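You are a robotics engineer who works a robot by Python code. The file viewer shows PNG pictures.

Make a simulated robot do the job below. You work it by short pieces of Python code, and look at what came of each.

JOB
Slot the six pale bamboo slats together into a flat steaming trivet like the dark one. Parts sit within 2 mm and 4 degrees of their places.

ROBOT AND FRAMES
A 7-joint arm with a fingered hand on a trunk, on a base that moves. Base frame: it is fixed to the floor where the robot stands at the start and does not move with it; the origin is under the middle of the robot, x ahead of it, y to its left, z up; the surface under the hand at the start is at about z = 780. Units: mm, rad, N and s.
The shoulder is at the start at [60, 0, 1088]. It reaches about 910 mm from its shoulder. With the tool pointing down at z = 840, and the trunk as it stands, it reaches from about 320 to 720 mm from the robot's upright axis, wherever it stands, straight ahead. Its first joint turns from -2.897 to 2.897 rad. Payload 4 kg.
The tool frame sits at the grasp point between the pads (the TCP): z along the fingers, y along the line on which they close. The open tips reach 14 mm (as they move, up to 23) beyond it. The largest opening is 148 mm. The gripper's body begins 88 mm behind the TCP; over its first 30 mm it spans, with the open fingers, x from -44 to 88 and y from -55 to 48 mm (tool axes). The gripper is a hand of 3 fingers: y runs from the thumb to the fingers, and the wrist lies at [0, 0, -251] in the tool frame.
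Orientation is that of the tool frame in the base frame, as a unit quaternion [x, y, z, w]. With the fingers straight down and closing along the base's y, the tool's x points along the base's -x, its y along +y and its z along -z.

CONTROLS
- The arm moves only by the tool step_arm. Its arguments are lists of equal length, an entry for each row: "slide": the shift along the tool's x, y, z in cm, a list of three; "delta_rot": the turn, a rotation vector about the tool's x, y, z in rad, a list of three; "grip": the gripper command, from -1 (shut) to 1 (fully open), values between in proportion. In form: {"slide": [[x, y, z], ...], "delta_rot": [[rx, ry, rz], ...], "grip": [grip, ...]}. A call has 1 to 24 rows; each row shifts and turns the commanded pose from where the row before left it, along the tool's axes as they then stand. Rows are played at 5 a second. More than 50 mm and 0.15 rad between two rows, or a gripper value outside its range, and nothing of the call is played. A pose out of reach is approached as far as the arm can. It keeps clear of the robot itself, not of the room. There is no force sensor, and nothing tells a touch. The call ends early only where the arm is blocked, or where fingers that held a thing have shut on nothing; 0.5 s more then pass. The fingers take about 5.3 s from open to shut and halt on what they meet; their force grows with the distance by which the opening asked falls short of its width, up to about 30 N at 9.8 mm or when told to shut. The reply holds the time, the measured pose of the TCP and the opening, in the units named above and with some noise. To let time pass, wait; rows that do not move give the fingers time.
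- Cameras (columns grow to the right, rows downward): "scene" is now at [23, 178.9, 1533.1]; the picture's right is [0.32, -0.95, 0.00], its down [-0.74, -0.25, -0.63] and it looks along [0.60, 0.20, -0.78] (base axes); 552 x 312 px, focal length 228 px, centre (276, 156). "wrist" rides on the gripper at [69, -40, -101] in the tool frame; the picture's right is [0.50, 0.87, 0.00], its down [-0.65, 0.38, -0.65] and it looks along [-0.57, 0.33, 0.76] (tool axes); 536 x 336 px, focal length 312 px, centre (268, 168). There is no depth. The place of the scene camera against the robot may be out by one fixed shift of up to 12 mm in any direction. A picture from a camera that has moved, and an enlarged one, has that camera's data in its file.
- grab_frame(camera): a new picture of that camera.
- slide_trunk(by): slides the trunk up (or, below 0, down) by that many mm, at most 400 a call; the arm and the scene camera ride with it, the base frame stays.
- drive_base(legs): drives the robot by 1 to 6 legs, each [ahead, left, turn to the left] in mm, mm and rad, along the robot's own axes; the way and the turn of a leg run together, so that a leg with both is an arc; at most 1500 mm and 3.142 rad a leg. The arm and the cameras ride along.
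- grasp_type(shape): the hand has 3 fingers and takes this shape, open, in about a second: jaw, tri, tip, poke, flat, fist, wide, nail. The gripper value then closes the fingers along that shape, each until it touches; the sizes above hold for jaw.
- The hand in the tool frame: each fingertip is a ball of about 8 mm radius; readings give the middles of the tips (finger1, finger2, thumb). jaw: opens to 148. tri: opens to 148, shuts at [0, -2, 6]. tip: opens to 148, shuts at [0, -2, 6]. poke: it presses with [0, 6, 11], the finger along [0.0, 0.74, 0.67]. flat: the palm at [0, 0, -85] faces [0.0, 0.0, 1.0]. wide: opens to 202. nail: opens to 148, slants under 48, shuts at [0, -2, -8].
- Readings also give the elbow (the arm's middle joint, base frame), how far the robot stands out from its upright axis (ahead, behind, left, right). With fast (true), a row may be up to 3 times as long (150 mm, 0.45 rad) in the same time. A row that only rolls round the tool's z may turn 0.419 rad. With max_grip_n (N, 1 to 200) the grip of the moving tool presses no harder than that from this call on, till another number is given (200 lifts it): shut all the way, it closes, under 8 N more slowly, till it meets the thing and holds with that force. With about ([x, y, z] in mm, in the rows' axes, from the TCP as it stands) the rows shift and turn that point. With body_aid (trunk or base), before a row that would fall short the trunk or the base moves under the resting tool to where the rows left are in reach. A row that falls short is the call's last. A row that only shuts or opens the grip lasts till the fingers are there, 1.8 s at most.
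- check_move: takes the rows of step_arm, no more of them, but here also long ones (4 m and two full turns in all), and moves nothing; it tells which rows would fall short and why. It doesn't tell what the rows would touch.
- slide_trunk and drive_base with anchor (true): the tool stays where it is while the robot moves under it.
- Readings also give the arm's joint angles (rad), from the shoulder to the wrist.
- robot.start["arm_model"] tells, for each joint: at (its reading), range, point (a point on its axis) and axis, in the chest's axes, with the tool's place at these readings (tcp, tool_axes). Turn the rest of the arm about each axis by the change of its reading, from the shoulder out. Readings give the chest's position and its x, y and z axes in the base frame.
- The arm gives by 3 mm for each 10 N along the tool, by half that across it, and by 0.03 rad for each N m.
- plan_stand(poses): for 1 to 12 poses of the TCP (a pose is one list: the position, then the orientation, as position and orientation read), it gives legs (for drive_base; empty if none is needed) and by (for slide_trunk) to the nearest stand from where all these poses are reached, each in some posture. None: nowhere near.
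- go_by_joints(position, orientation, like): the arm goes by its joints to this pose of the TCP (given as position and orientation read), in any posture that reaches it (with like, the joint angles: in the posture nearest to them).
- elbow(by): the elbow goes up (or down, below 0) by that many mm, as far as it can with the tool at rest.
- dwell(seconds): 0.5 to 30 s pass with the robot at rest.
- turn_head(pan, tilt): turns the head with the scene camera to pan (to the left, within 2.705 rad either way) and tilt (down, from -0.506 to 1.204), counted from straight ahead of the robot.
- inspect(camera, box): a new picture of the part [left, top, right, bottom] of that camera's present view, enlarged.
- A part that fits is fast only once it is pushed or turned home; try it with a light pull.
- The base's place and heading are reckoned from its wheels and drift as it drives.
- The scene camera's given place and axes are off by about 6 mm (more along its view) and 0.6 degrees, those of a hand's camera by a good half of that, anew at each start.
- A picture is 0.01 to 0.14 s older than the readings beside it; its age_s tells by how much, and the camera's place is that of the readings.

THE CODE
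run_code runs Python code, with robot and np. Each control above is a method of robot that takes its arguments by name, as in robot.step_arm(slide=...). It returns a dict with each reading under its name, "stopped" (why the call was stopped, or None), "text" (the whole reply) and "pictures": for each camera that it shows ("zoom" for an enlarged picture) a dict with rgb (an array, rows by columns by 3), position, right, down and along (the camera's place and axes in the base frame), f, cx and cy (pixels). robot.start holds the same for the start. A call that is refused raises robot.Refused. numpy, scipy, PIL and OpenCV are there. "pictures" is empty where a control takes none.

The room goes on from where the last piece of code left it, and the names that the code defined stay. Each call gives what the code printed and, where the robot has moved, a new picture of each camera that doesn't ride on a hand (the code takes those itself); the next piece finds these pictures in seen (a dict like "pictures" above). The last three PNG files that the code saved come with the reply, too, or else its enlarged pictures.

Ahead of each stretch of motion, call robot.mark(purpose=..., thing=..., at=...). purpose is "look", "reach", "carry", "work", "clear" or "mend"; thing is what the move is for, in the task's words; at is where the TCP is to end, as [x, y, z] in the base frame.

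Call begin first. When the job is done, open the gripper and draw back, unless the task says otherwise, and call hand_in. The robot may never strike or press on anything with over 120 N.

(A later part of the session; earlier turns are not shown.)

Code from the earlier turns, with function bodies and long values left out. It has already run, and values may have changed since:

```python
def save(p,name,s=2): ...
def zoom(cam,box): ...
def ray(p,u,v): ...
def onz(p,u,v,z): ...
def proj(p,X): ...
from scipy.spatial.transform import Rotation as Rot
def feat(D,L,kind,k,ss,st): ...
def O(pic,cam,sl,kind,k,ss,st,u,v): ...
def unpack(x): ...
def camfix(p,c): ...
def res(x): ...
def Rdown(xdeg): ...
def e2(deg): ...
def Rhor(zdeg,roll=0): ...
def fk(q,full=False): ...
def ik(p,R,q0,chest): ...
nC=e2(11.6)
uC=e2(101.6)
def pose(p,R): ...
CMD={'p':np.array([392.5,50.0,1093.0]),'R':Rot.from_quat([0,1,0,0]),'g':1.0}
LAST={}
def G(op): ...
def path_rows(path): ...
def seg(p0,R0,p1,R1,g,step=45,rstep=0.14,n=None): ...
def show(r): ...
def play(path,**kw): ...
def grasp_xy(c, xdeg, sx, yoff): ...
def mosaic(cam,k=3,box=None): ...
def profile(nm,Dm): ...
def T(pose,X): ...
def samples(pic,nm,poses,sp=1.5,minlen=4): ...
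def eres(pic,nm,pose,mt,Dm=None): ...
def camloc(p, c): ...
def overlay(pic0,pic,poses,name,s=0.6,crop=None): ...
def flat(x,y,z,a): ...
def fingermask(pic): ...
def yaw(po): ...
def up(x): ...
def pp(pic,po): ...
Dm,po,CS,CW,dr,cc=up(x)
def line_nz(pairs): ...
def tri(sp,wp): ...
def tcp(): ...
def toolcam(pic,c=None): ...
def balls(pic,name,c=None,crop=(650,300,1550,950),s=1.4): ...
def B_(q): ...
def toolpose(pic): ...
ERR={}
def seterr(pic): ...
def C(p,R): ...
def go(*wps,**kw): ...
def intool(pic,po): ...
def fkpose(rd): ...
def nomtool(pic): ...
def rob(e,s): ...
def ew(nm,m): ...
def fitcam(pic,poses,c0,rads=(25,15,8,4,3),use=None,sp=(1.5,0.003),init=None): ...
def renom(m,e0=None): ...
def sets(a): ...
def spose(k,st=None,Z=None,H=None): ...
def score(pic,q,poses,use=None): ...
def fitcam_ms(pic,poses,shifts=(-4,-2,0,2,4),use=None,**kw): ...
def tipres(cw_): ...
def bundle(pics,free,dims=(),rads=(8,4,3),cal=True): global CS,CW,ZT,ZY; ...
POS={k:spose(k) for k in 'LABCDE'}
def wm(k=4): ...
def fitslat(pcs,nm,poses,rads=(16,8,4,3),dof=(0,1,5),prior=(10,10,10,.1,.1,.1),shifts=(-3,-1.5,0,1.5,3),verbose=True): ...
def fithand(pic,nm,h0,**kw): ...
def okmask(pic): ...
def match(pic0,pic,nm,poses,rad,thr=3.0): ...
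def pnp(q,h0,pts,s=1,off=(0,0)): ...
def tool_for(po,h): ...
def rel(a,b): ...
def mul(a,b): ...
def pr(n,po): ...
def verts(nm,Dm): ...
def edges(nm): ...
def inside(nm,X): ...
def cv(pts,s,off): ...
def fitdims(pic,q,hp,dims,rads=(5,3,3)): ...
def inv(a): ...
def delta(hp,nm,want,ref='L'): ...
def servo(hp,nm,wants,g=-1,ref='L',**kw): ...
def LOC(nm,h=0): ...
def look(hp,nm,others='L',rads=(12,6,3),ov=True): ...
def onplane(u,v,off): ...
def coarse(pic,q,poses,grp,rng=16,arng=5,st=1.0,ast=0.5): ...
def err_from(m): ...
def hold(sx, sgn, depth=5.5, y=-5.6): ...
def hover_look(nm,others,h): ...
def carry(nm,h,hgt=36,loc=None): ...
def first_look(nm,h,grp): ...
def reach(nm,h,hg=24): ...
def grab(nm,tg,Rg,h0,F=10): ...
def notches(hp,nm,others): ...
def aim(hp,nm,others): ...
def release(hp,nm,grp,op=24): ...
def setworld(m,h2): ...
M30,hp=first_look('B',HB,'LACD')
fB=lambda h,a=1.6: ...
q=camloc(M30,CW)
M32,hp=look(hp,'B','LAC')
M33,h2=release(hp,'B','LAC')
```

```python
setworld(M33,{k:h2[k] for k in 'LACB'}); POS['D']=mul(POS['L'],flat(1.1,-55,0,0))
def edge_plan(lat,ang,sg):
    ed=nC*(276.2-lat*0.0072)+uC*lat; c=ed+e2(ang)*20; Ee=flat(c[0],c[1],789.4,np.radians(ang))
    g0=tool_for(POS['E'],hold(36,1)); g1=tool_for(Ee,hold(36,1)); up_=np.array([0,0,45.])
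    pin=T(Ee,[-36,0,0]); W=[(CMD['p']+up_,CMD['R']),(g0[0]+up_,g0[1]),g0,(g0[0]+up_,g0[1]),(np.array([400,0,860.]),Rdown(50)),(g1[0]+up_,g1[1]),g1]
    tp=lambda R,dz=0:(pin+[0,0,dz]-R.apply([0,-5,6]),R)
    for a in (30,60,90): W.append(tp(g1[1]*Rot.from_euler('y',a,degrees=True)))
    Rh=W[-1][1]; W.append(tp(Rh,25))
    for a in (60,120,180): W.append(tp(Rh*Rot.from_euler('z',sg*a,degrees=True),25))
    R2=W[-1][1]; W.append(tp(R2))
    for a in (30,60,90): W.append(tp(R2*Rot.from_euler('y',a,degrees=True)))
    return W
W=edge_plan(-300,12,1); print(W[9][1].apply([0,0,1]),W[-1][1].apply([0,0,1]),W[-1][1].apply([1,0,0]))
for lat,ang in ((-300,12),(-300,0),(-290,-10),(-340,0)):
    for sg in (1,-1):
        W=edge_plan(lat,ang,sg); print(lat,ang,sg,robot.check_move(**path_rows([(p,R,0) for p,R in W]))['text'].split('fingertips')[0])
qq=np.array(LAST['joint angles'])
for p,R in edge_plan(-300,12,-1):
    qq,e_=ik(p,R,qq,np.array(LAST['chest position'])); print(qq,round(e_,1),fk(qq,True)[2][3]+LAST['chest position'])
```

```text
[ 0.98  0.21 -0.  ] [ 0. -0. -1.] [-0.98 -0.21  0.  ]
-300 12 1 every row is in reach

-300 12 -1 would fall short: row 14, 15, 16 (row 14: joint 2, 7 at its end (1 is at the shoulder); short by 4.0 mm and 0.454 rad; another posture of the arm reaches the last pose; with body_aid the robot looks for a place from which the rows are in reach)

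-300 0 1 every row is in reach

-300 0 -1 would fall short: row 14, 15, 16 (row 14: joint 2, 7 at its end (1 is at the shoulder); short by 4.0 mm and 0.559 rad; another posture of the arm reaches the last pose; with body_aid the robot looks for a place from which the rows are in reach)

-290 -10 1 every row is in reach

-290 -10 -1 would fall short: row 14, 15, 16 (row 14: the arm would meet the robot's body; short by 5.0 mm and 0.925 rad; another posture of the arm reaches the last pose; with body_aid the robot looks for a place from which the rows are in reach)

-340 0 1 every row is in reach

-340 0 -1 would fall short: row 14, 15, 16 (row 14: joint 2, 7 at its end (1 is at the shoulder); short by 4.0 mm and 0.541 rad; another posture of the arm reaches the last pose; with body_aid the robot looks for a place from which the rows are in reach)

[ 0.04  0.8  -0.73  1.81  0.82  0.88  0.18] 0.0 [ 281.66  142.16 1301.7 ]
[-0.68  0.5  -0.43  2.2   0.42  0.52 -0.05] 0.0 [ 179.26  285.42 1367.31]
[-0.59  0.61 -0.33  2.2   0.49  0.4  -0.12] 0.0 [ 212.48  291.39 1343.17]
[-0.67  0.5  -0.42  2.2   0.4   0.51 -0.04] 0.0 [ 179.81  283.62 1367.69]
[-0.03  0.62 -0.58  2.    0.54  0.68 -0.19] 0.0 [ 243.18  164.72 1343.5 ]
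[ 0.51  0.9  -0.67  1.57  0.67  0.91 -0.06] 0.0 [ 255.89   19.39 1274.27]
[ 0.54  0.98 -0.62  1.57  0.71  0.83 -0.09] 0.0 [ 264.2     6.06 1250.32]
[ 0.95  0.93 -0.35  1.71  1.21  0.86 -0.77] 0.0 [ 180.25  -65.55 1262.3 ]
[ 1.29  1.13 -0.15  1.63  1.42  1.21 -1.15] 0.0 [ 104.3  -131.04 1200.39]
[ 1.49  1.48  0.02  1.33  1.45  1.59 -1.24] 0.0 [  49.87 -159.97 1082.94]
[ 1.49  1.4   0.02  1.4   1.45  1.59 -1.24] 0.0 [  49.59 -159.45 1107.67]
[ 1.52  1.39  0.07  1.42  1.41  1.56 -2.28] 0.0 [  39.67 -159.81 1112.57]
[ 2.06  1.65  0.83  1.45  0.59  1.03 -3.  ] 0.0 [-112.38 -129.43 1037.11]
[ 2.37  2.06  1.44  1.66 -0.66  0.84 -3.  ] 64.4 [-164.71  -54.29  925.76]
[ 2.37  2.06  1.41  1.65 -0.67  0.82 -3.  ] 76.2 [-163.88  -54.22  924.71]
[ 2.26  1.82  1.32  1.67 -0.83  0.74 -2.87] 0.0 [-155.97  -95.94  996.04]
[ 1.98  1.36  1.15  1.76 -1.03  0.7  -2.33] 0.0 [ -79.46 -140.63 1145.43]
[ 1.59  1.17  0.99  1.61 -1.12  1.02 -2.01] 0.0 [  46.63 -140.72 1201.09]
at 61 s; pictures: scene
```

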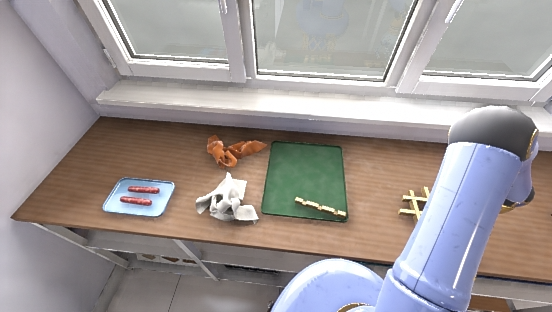

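```python
HE=hold(35,1,depth=5.5,y=-5.3); tg,path=reach('E',HE)
path=[(p,R,min(g,G(32))) for p,R,g in path]
robot.mark(purpose='reach',thing='last slat',at=[float(v) for v in tg])
r=play(path)
M34,tg,Rg=hover_look('E','',HE)
S34=mosaic('scene',6,[388,178,480,282]); overlay(S34,camloc(S34,CS),{k:POS[k] for k in 'LACDB'},'b.png',2,[0,0,552,470])
```

```text
stopped None
time_s 64.4
position [368.4, 289.1, 831.2]
opening 32.6
fingertips [[20.7, 12.4, 5.3], [-19.9, 11.9, 6.4], [-0.5, -24.2, 5.7]]
joint angles [-0.695, 0.567, -0.45, 2.199, 0.543, 0.482, -0.161]
chest position [-39.5, 178.2, 1088.3]
err [-0.36  0.35 -0.1 ] [0.12 0.27 0.14]
coarse E [1. 1. 0.] 0.0
E [363.15 323.69 795.02] [88.6   0.05  0.11] score 388 med 0.25
moved [-0.85  0.73  0.42]
to go [ -0.81   0.18 -23.82] [-0.37 -0.01 -0.09]
at 64 s; pictures: scene, a.png, b.png
```

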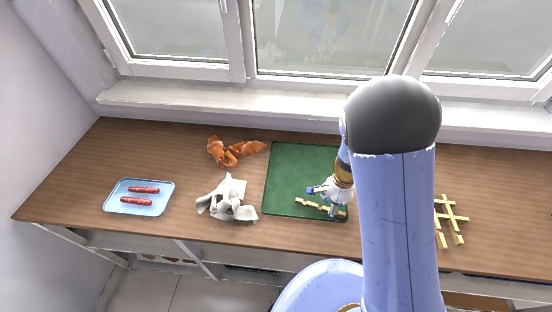

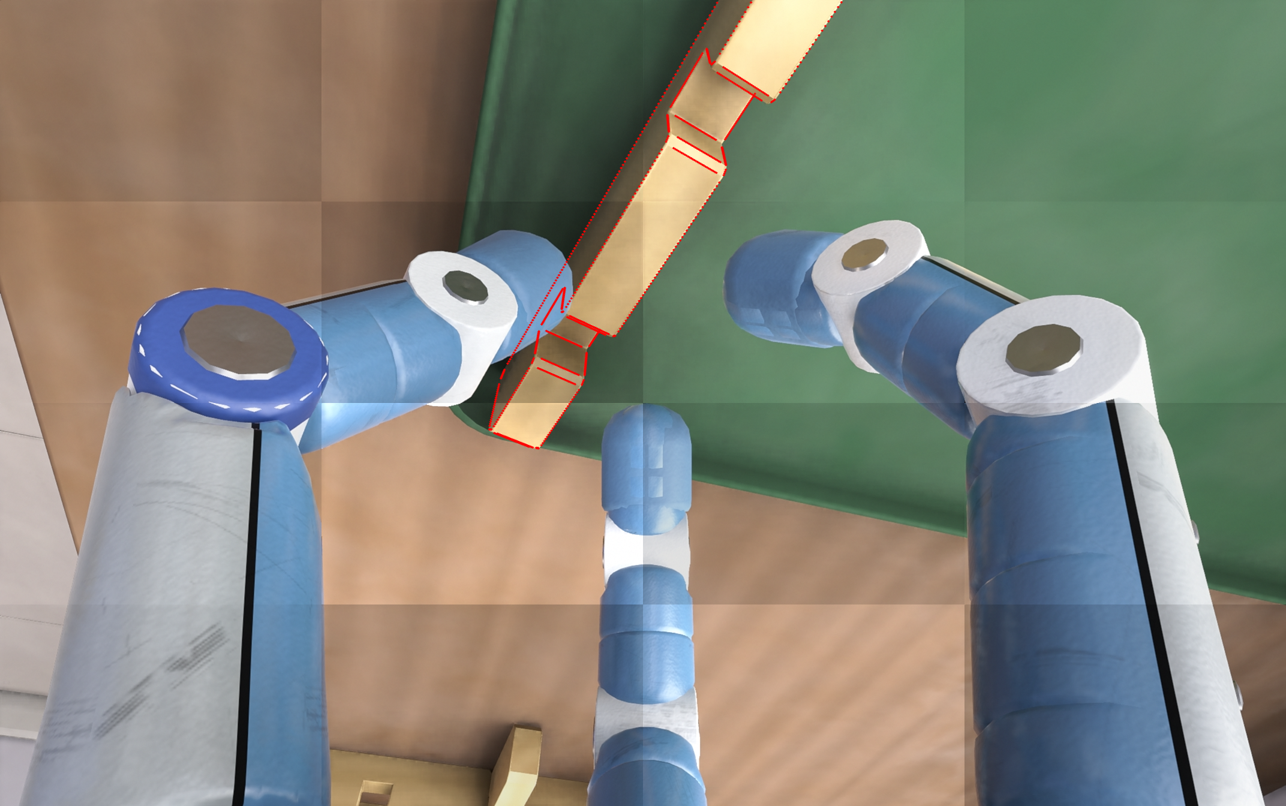

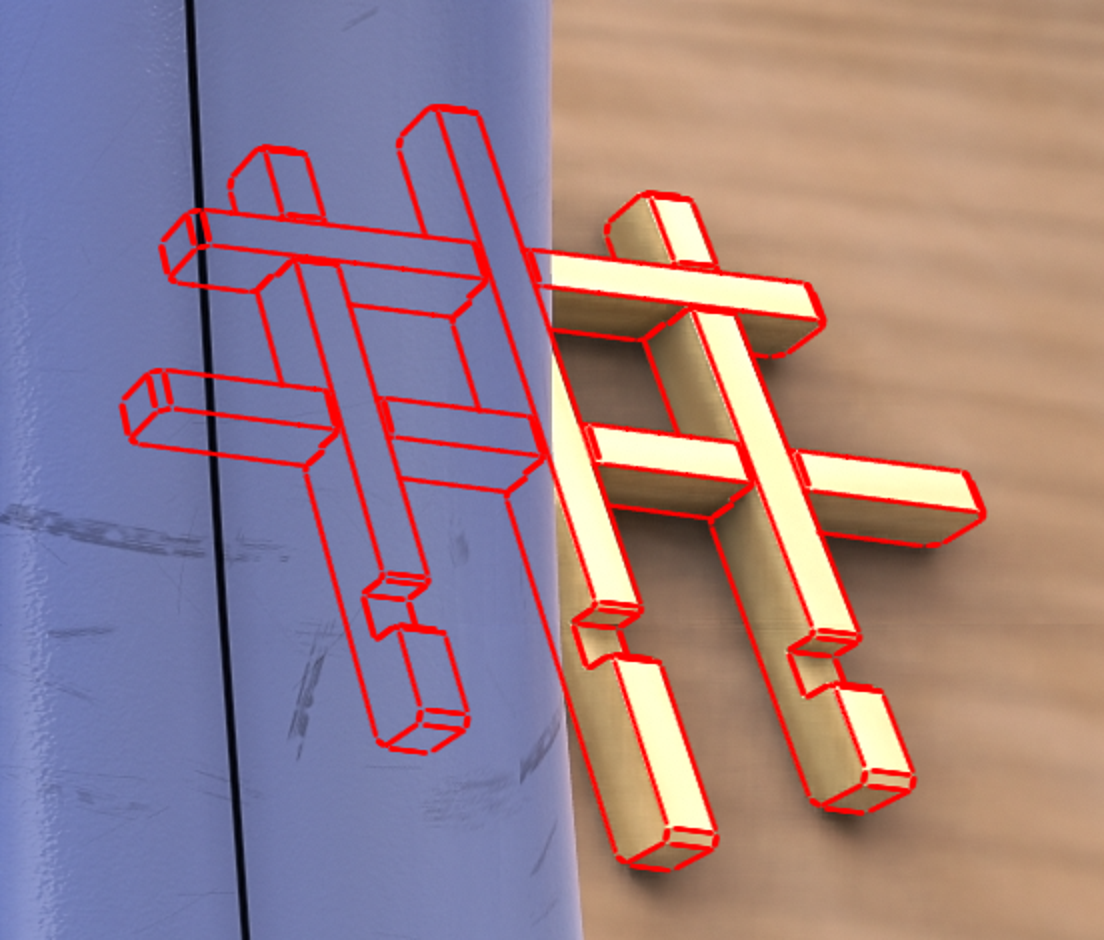

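```python
q=camloc(M34,CW); rim=[onz(q,u/.6,v/.6,793)@nC for u,v in [(497,0),(462,235)]]; th=tg+Rg.apply([0,-24.2,6]); print(rim,th@nC,th[2])
if th@nC-max(rim)>7: M35,HE=grab('E',tg,Rg,HE,F=12)
```

```text
[np.float64(380.3916977558535), np.float64(381.06719643050997)] 394.5370206772989 801.5163005927809
stopped None
time_s 65.4
position [368.3, 289.1, 807.3]
opening 32.6
fingertips [[20.7, 12.4, 5.3], [-19.9, 11.9, 6.4], [-0.5, -24.2, 5.7]]
joint angles [-0.654, 0.627, -0.394, 2.197, 0.585, 0.417, -0.19]
chest position [-39.2, 178.2, 1088.3]
err [ 0.35  0.17 -0.18] [ 0.01  0.12 -0.01]
E [36.06 -5.41 12.21] [   0.05   -0.17 -179.77] score 398 med 0.18
stopped None
time_s 66.9
position [368.2, 289.2, 807.5]
opening 17.5
fingertips [[6.8, 7.1, 1.3], [-7.4, 6.8, 3.6], [0.0, -15.5, 5.1]]
joint angles [-0.654, 0.625, -0.394, 2.197, 0.585, 0.415, -0.192]
chest position [-39.3, 178.3, 1088.3]
err [0.25 0.27 0.02] [0.09 0.04 0.15]
E [35.66 -4.18 11.33] [ -0.85  -0.91 176.18] score 350 med 0.30
[[-29.18 -11.46   8.83]
 [-43.34 -10.79   6.34]
 [-35.58  11.44   6.45]]
at 67 s; pictures: scene, a.png
```

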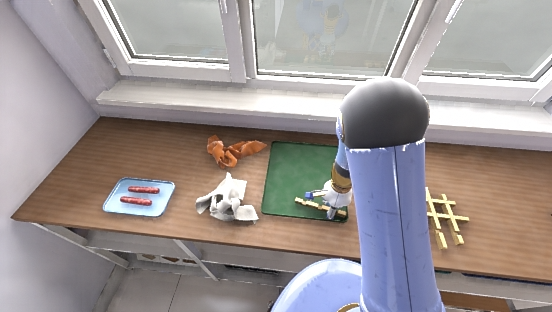

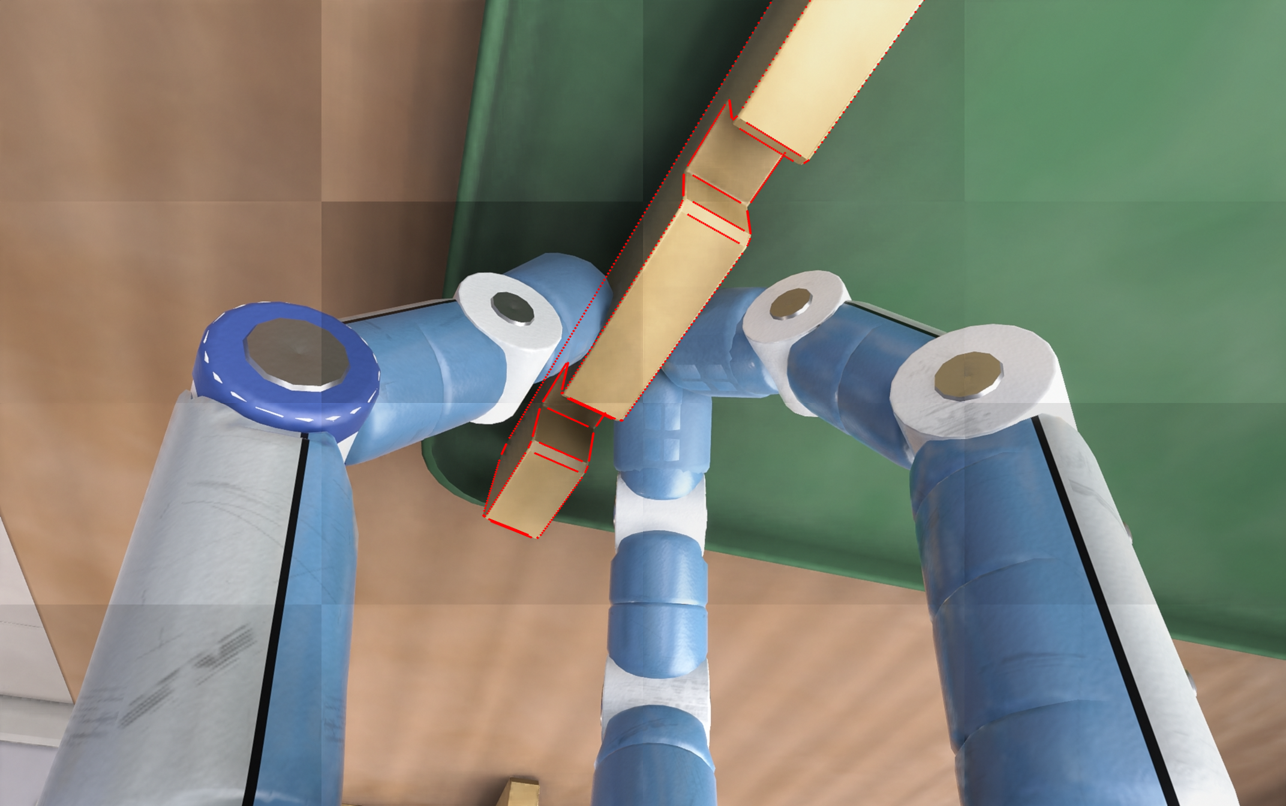

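```python
nE=e2(12.0); uE=e2(102.0); ed=nC*278.3+uC*(-300); c=ed+nE*21; Ee=flat(c[0],c[1],789.4,np.radians(12))
pt,Rt=tool_for(Ee,HE); p0,R0=CMD['p'].copy(),CMD['R']; ERR['p']=np.array([0.5,-0.5,-0.3]); ERR['R']=Rot.from_rotvec(np.radians([0.1,0.1,0.1]))
p1,R1=C(pt,Rt); Rm=R0*Rot.from_rotvec(0.45*(R0.inv()*R1).as_rotvec()); pm=np.array([385,50,858.])
path=[(p0+[0,0,z],R0,-1) for z in (6,16,32)]+[(p0+[2,-15,47],R0,-1)]
path+=seg(path[-1][0],R0,pm,Rm,-1,step=40)+seg(pm,Rm,p1+[5,20,45],R1,-1,step=40)+[(p1+[1,4,30],R1,-1),(p1+[0,0,12],R1,-1)]
robot.mark(purpose='carry',thing='last slat, to the counter edge for turning it over',at=[float(v) for v in pt])
t=robot.check_move(**path_rows(path))['text']; print(len(path),t)
if t.startswith('every'):
    r=play(path); M36=wm(); HE=fithand(M36,'E',HE); wp=dict(E=mul(M36['tool'],HE),A=POS['A'],B=POS['B']); pr('E',wp['E']); overlay(M36,camloc(M36,CW),wp,'a.png')
```

```text
20 every row is in reach
fingertips at the last pose, as now bent (base frame): [[329.0, -250.0, 809.0], [315.0, -253.0, 808.0], [317.0, -229.0, 808.0]]
stopped None
time_s 71.5
position [321.1, -243.7, 812.2]
opening 17.2
fingertips [[7.9, 5.4, 3.0], [-7.0, 5.8, 3.3], [0.6, -17.3, 6.3]]
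joint angles [0.508, 1.035, -0.731, 1.499, 0.808, 0.997, -0.12]
chest position [-39.3, 178.1, 1087.8]
err [2.32 1.07 0.  ] [0.31 0.25 0.01]
E [35.56 -4.88 12.49] [ -0.12  -2.27 176.94] score 362 med 0.32
E [ 354.49 -231.69  799.9 ] [11.27  1.48  1.  ]
at 72 s; pictures: scene, a.png
```

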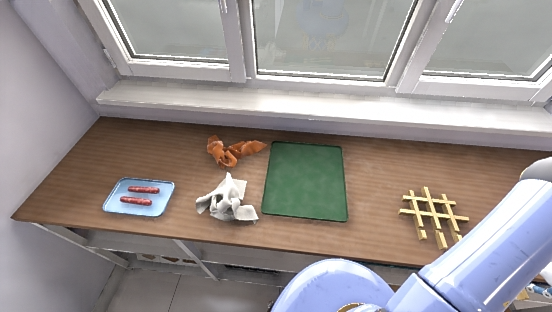

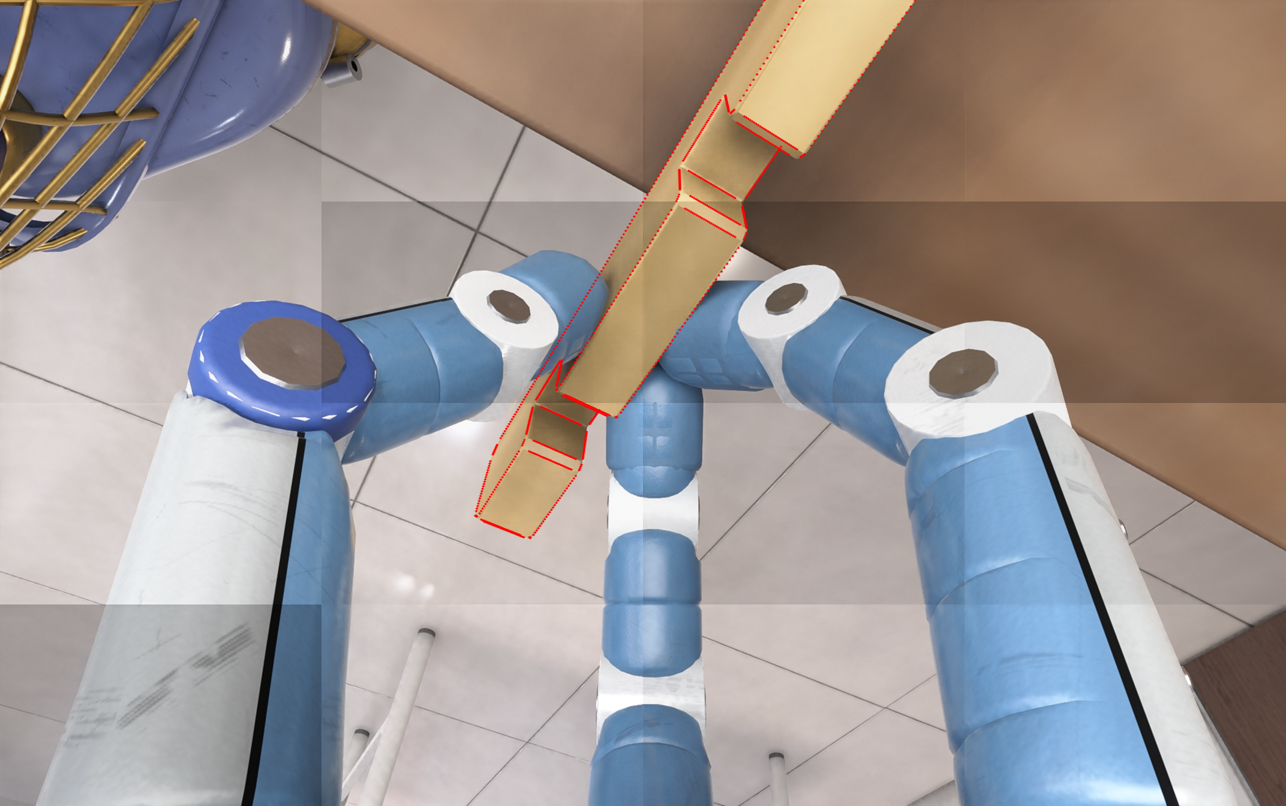

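```python
q=camloc(M36,CW); Xe=np.array([onz(q,u/.6,v/.6,777.3) for u,v in [(305,0),(525,125),(645,193),(742,247),(1080,437),(1285,550)]]); print(Xe@nE,Xe@uE); NE=float(np.mean(Xe[1:4]@nE)); print('E centre inside',wp['E'][0]@nE-NE)
c=wp['E'][0]+nE*(NE+21-wp['E'][0]@nE); Ee=(np.array([c[0],c[1],789.9]),Rot.from_euler('ZYX',[12,0.7,0],degrees=True))
err_from(M36); pt,Rt=tool_for(Ee,HE)
r=play(go((pt+[0,0,3],Rt,-1,dict(n=2)),(pt,Rt,-1,dict(n=1))))
M37=wm(); h=fithand(M37,'E',HE); wp=dict(E=mul(M37['tool'],h)); pr('E',wp['E']); overlay(M37,camloc(M37,CW),wp,'a.png')
```

```text
[277.46 277.13 276.96 276.99 276.71 277.03] [-228.39 -269.55 -295.11 -317.55 -412.59 -486.45]
E centre inside 21.54610761740463
stopped None
time_s 72.5
position [319.6, -244.5, 801.4]
opening 17.2
fingertips [[7.9, 5.4, 3.0], [-7.0, 5.8, 3.3], [0.6, -17.3, 6.3]]
joint angles [0.515, 1.04, -0.712, 1.52, 0.827, 0.946, -0.162]
chest position [-39.3, 178.0, 1087.8]
err [ 1.39  0.67 -0.41] [0.07 0.27 0.37]
E [35.54 -4.9  12.21] [ -0.18  -1.76 177.03] score 356 med 0.32
E [ 353.54 -232.78  789.63] [12.38  0.35 -0.14]
at 73 s; pictures: scene, a.png
```

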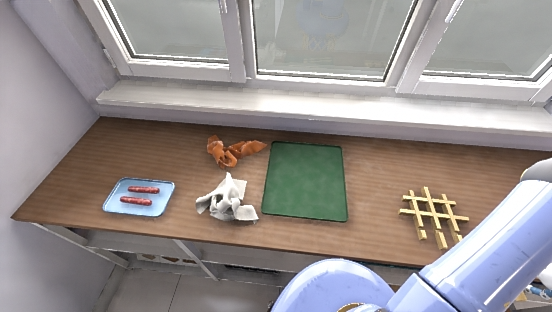

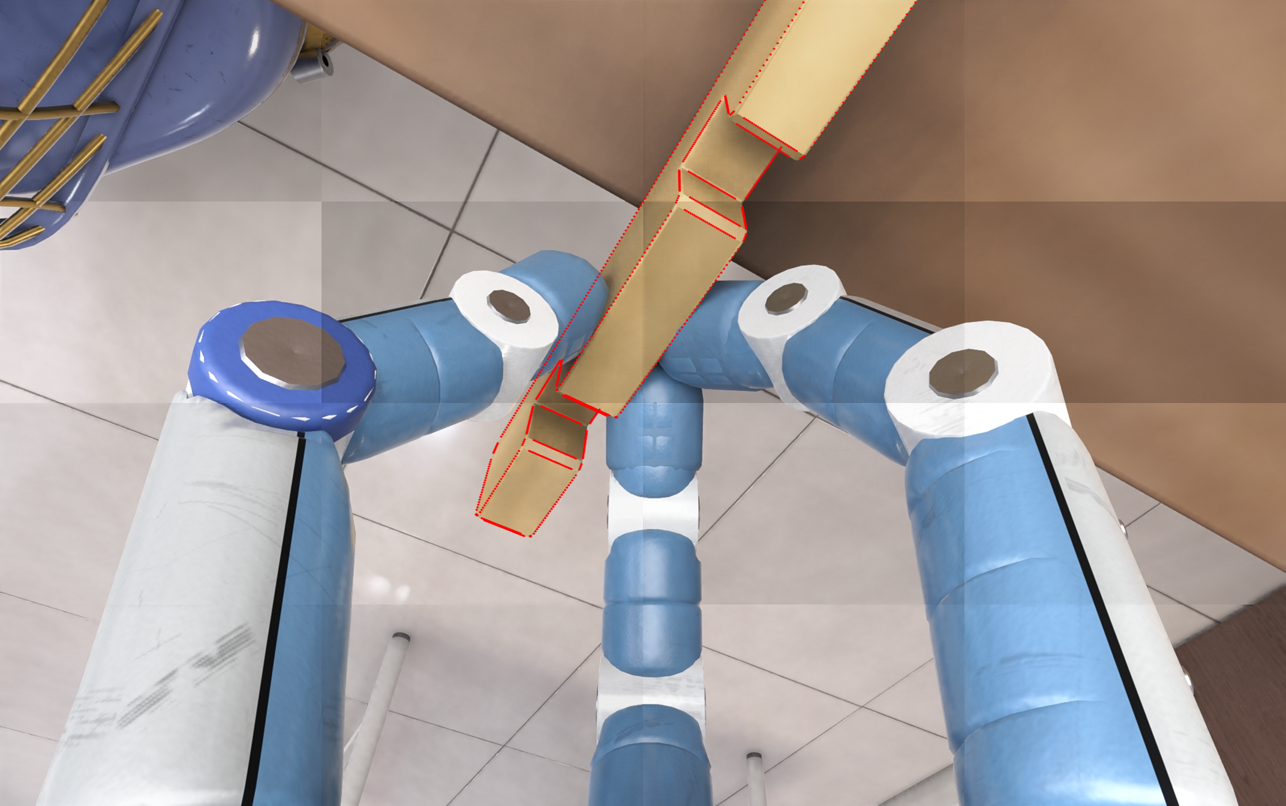

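```python
robot.mark(purpose='clear',thing='last slat',at=[float(v) for v in CMD['p']])
r=play([(CMD['p'],CMD['R'],G(o)) for o in (17,20.5,24,36)])
M38=wm(); h=fithand(M38,'E',h); wp=dict(E=mul(M38['tool'],h)); pr('E',wp['E']); overlay(M38,camloc(M38,CW),wp,'a.png')
```

```text
stopped None
time_s 74.3
position [319.6, -244.3, 801.4]
opening 37.1
fingertips [[20.6, 13.2, 4.3], [-23.0, 12.6, 4.7], [0.6, -25.2, 4.8]]
joint angles [0.515, 1.04, -0.712, 1.522, 0.827, 0.944, -0.161]
chest position [-39.3, 178.1, 1087.8]
err [ 1.39  0.87 -0.41] [0.07 0.27 0.37]
E [35.57 -5.38 12.34] [ -0.06  -1.56 177.26] score 424 med 0.25
E [ 353.24 -232.14  789.37] [12.2   0.18  0.09]
at 74 s; pictures: scene, a.png
```

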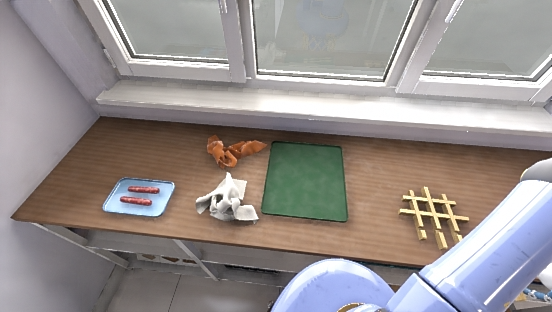

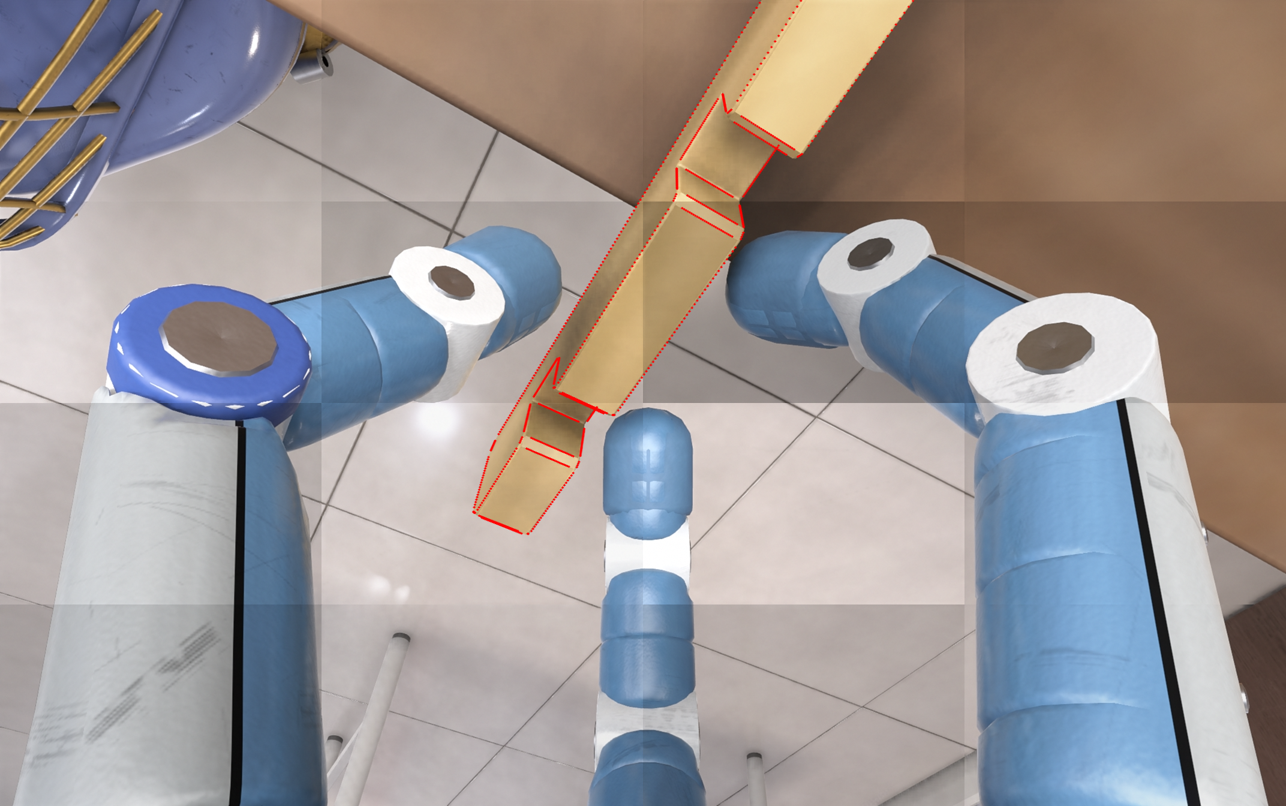

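```python
POS['E']=flat(353.3,-232.2,789.4,np.radians(12.2)); err_from(M38)
Rv=Rdown(12.2); path=[]; p0,R0=M38['tool']; pin0=p0+R0.apply([0,-6.5,6]); dR=(R0*Rv.inv()).as_rotvec()
fr=np.r_[0.03,0.09,np.linspace(0.17,0.91,10),0.97,1.0]
for f in fr:
    R=Rot.from_rotvec(dR*max(0,1-3*f))*Rv*Rot.from_euler('y',90*f,degrees=True)
    pin=pin0+(T(POS['E'],[-38,0,0])-pin0)*min(1,1.6*f)
    path.append((*C(pin-R.apply([0,-6.8,6]),R),G(44)))
robot.mark(purpose='reach',thing='last slat, by its end',at=[float(v) for v in path[-1][0]])
t=robot.check_move(**path_rows(path))['text']; print(t)
if t.startswith('every'):
    r=play(path); M39=wm(); q=camloc(M39,CW); wp=coarse(M39,q,{k:POS[k] for k in 'ELABCD'},'E',rng=8,arng=3)
    h=fithand(M39,'E',rel(M39['tool'],wp['E']),prior=(4,4,4,.02,.02,.02),rads=(25,16,8,4,3)); wp['E']=mul(M39['tool'],h); pr('E',wp['E']); overlay(M39,q,wp,'a.png')
```

```text
every row is in reach
fingertips at the last pose, as now bent (base frame): [[319.0, -260.0, 811.0], [319.0, -260.0, 768.0], [311.0, -221.0, 790.0]]
stopped None
time_s 77.5
position [310.9, -248.2, 789.7]
opening 45.1
fingertips [[26.3, 15.3, 6.1], [-25.7, 14.8, 6.4], [0.6, -30.2, 5.0]]
joint angles [1.478, 1.48, 0.005, 1.318, 1.456, 1.609, -1.232]
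chest position [-39.5, 178.0, 1087.9]
err [ 0.39 -0.38 -0.93] [-0.02  0.18  0.36]
coarse E [ 6. -1.  0.] 0.5
E [ 0.95 -6.93 47.33] [-148.05  -89.8   -31.79] score 482 med 0.22
E [ 355.78 -232.15  791.1 ] [12.33 -0.02  0.07]
at 77 s; pictures: scene, a.png
```

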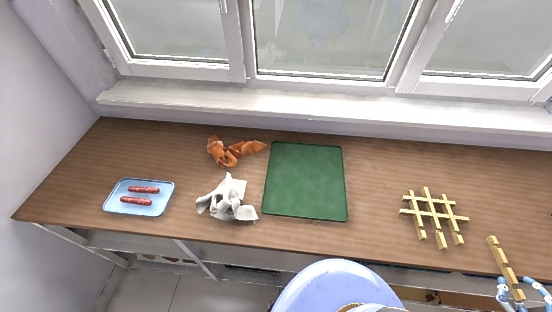

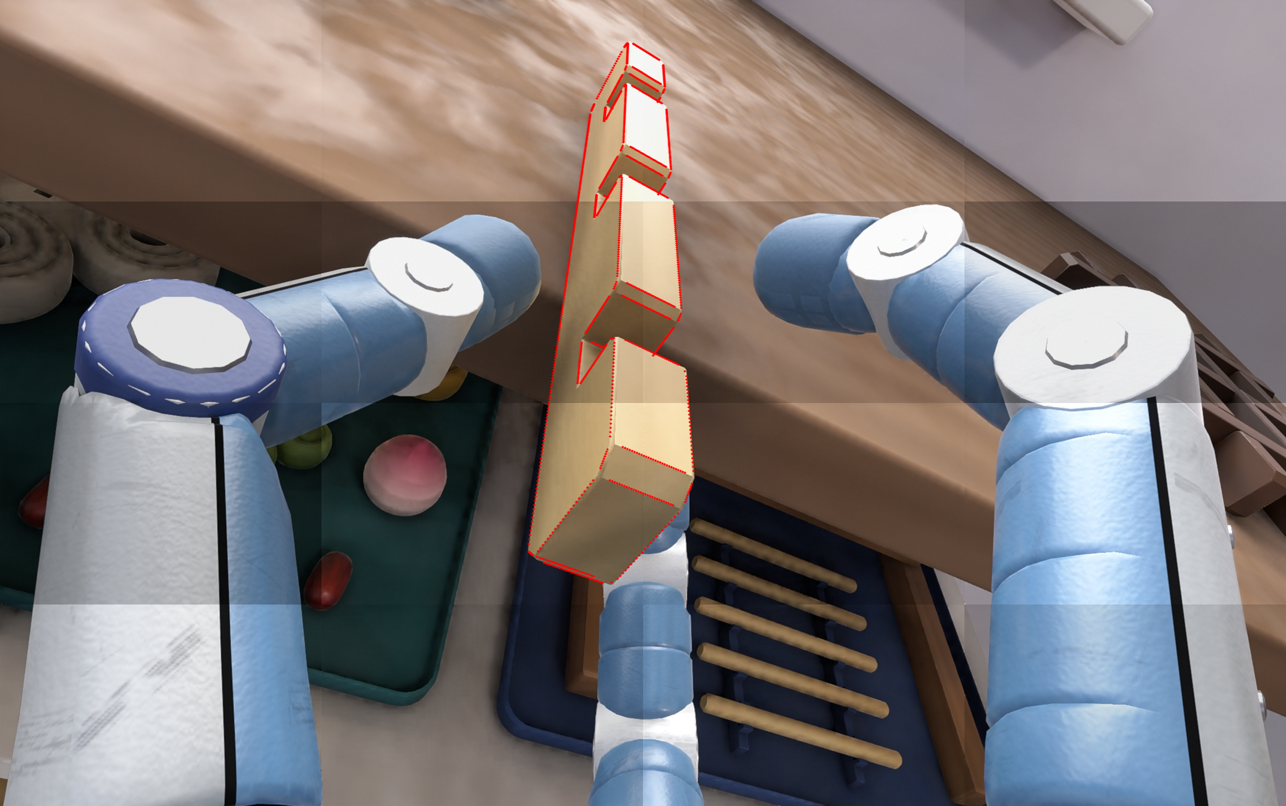

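```python
d=np.array([0.9,-1.8,5.0]); play([(CMD['p']+CMD['R'].apply(d),CMD['R'],G(30))])
M40=wm(); h40=fithand(M40,'E',(h[0]-d,h[1]),prior=(4,4,4,.02,.02,.02),rads=(25,16,8,4,3))
if abs(h40[0][0])<1.5 and abs(h40[0][1]+5)<2:
    play([(CMD['p'],CMD['R'],-1)],max_grip_n=15)
    M41=wm(); q=toolcam(M41); hh=coarse(M41,q,{'E':h40},'E',rng=8,arng=8)
    HE=fithand(M41,'E',hh['E'],prior=(4,4,4,.1,.05,.05),rads=(30,16,8,4,3)); pr('change',rel(h40,HE)); print(HE[1].inv().apply(M41['tips']-HE[0])); overlay(M41,q,{'E':HE},'a.png')
save(zoom('scene',[460,230,552,312]),'b.png')
```

```text
stopped None
time_s 78.1
position [316.7, -245.3, 789.2]
opening 35.4
fingertips [[20.3, 13.5, 6.0], [-21.6, 12.5, 6.0], [-0.5, -25.2, 4.8]]
joint angles [1.471, 1.477, 0.01, 1.332, 1.461, 1.6, -1.241]
chest position [-39.5, 178.0, 1087.9]
err [ 1.67 -0.27 -2.36] [0.04 0.35 0.28]
E [ 1.38 -5.04 41.68] [-139.97  -89.68  -39.9 ] score 452 med 0.24
stopped None
time_s 79.7
position [316.7, -245.4, 789.2]
opening 13.5
fingertips [[7.7, 7.1, 4.4], [-8.6, 6.7, 4.4], [-0.2, -13.9, 4.7]]
joint angles [1.471, 1.477, 0.01, 1.332, 1.461, 1.6, -1.239]
chest position [-39.4, 178.0, 1087.9]
err [ 1.67 -0.37 -2.36] [-0.02  0.18  0.2 ]
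coarse E [7. 0. 0.] -0.5
E [ 3.83 -2.55 41.73] [142.25 -88.53  13.31] score 327 med 0.32
change [ 0.03 -2.48  2.46] [ -1.11   0.91 -24.58]
[[-37.25 -10.61  -1.4 ]
 [-36.92  -3.5  -16.07]
 [-37.12  11.78   0.1 ]]
at 80 s; pictures: scene, a.png, b.png
```

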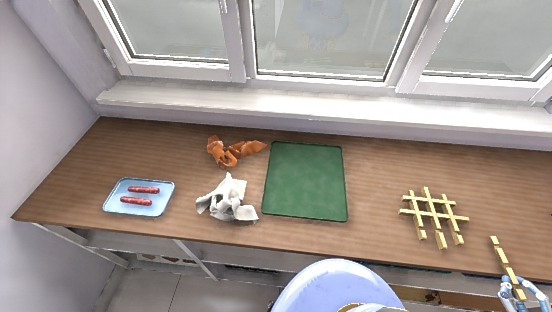

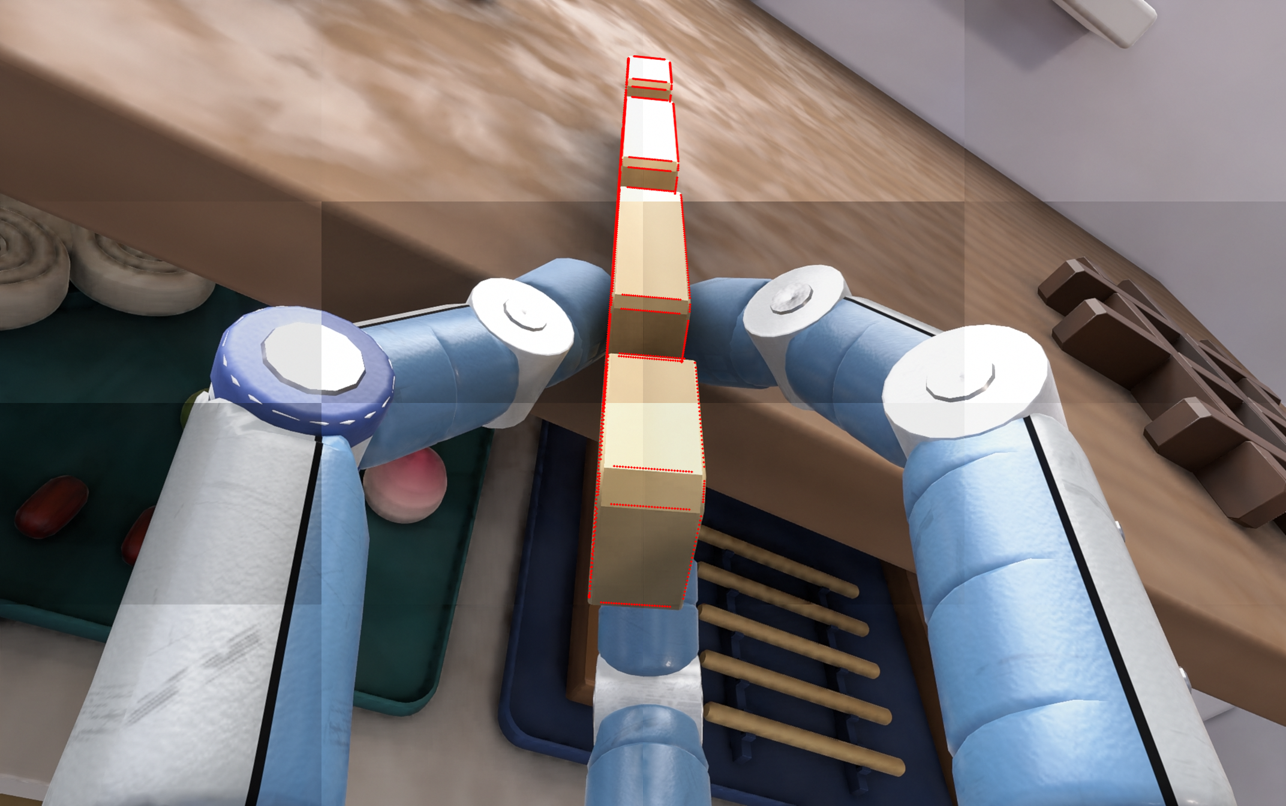

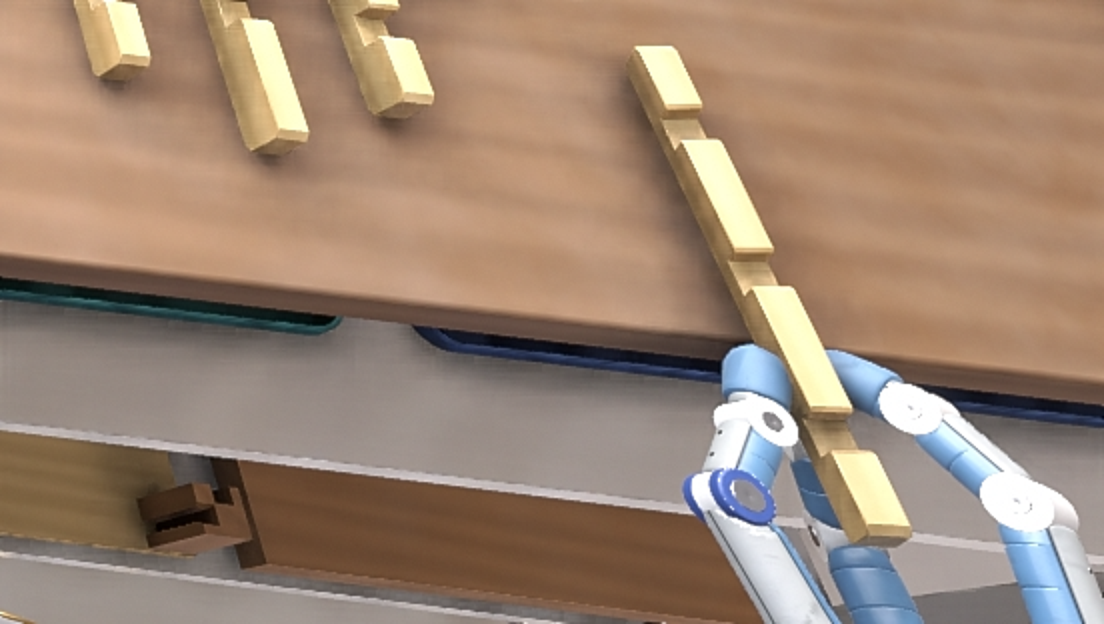

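```python
robot.mark(purpose='carry',thing='last slat, turning it over',at=[float(v) for v in CMD['p']])
pS,RS=CMD['p'].copy(),CMD['R']; E_in_cmd=mul((pS,RS),h40); pr('standing pose in command frame',E_in_cmd)
play([(pS+[0,0,z],RS,-1) for z in (5,12,20)])
M42=wm(); q=toolcam(M42); h=fithand(M42,'E',HE,prior=(4,4,4,.1,.05,.05),rads=(30,16,8,4,3)); pr('change',rel(HE,h)); HE=h; overlay(M42,q,{'E':HE},'a.png')
```

```text
standing pose in command frame [ 354.76 -231.51  793.17] [12.1  -0.08  0.02]
stopped None
time_s 80.8
position [317.8, -246.2, 810.1]
opening 13.4
fingertips [[8.7, 5.8, 4.1], [-7.9, 5.4, 2.7], [-0.2, -13.9, 4.7]]
joint angles [1.473, 1.414, 0.012, 1.393, 1.461, 1.597, -1.237]
chest position [-39.4, 177.9, 1087.9]
err [ 2.77 -1.17 -1.46] [0.04 0.35 0.12]
E [ 3.28 -3.07 40.93] [147.53 -86.46   8.32] score 336 med 0.14
change [-0.8  0.7 -0.3] [-0.16  2.08  0.28]
at 81 s; pictures: scene, a.png
```

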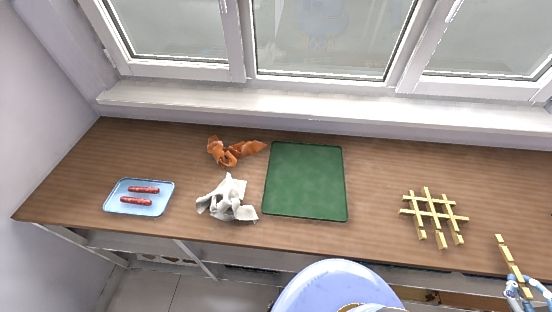

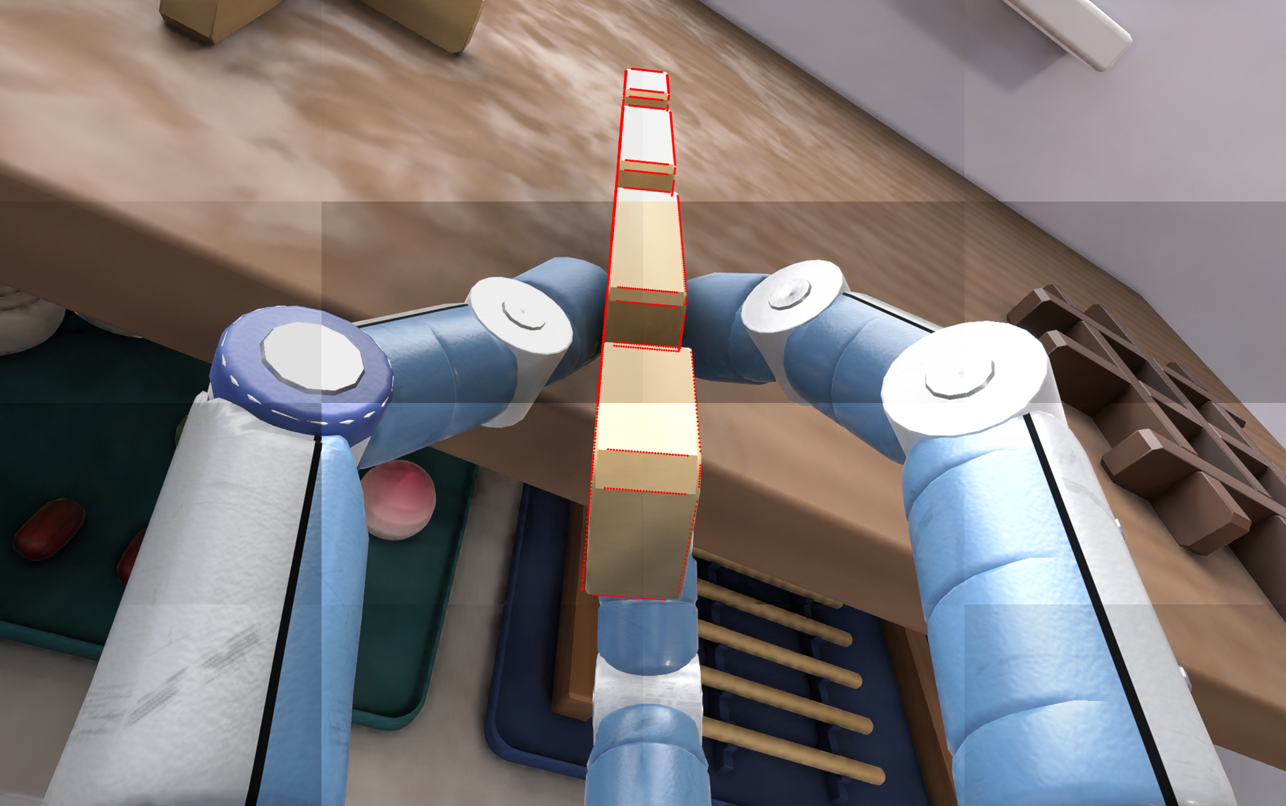

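```python
tot=np.radians(204.3); an=np.r_[np.linspace(0.24,tot-0.15,12)[1:],tot]
path=[(pS+[0,0,24],RS*Rot.from_euler('z',0.1),-1),(pS+[0,0,28],RS*Rot.from_euler('z',0.24),-1)]+[(pS+[0,0,28],RS*Rot.from_euler('z',a),-1) for a in an]
t=robot.check_move(**path_rows(path))['text']; print(t)
if t.startswith('every'):
    r=play(path); M43=wm(); q=toolcam(M43); h0=mul(HE,mul(flat(-36,0,0,0),mul((np.zeros(3),Rot.from_euler('y',-4,degrees=True)),flat(36,0,0,0))))
    h=fithand(M43,'E',h0,prior=(4,4,4,.1,.05,.05),rads=(30,16,8,4,3)); pr('change',rel(HE,h)); pr('E world',mul(M43['tool'],h)); overlay(M43,q,{'E':h},'a.png')
    S43=zoom('scene',[460,230,552,312]); S43['cam']='scene'; overlay(S43,camloc(S43,CS),{'E':mul(M43['tool'],h)},'b.png',2)
```

```text
every row is in reach
fingertips at the last pose, as now bent (base frame): [[318.0, -235.0, 813.0], [319.0, -243.0, 828.0], [324.0, -257.0, 813.0]]
stopped None
time_s 83.9
position [316.5, -245.6, 818.2]
opening 13.9
fingertips [[9.4, 4.6, 3.8], [-9.2, 3.7, 3.9], [0.6, -14.5, 4.7]]
joint angles [1.419, 1.398, -0.063, 1.412, 1.527, 1.655, 2.327]
chest position [-39.4, 178.0, 1088.4]
err [ 1.47 -0.57 -1.36] [0.32 0.12 0.09]
E [ 4.24 -4.77 38.89] [124.95 -87.07  34.02] score 179 med 0.21
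change [-2.14  1.14  1.44] [-0.99 -0.99  3.17]
E world [ 354.62 -240.04  812.21] [  13.43   -2.74 -176.51]
at 84 s; pictures: scene, a.png, b.png
```

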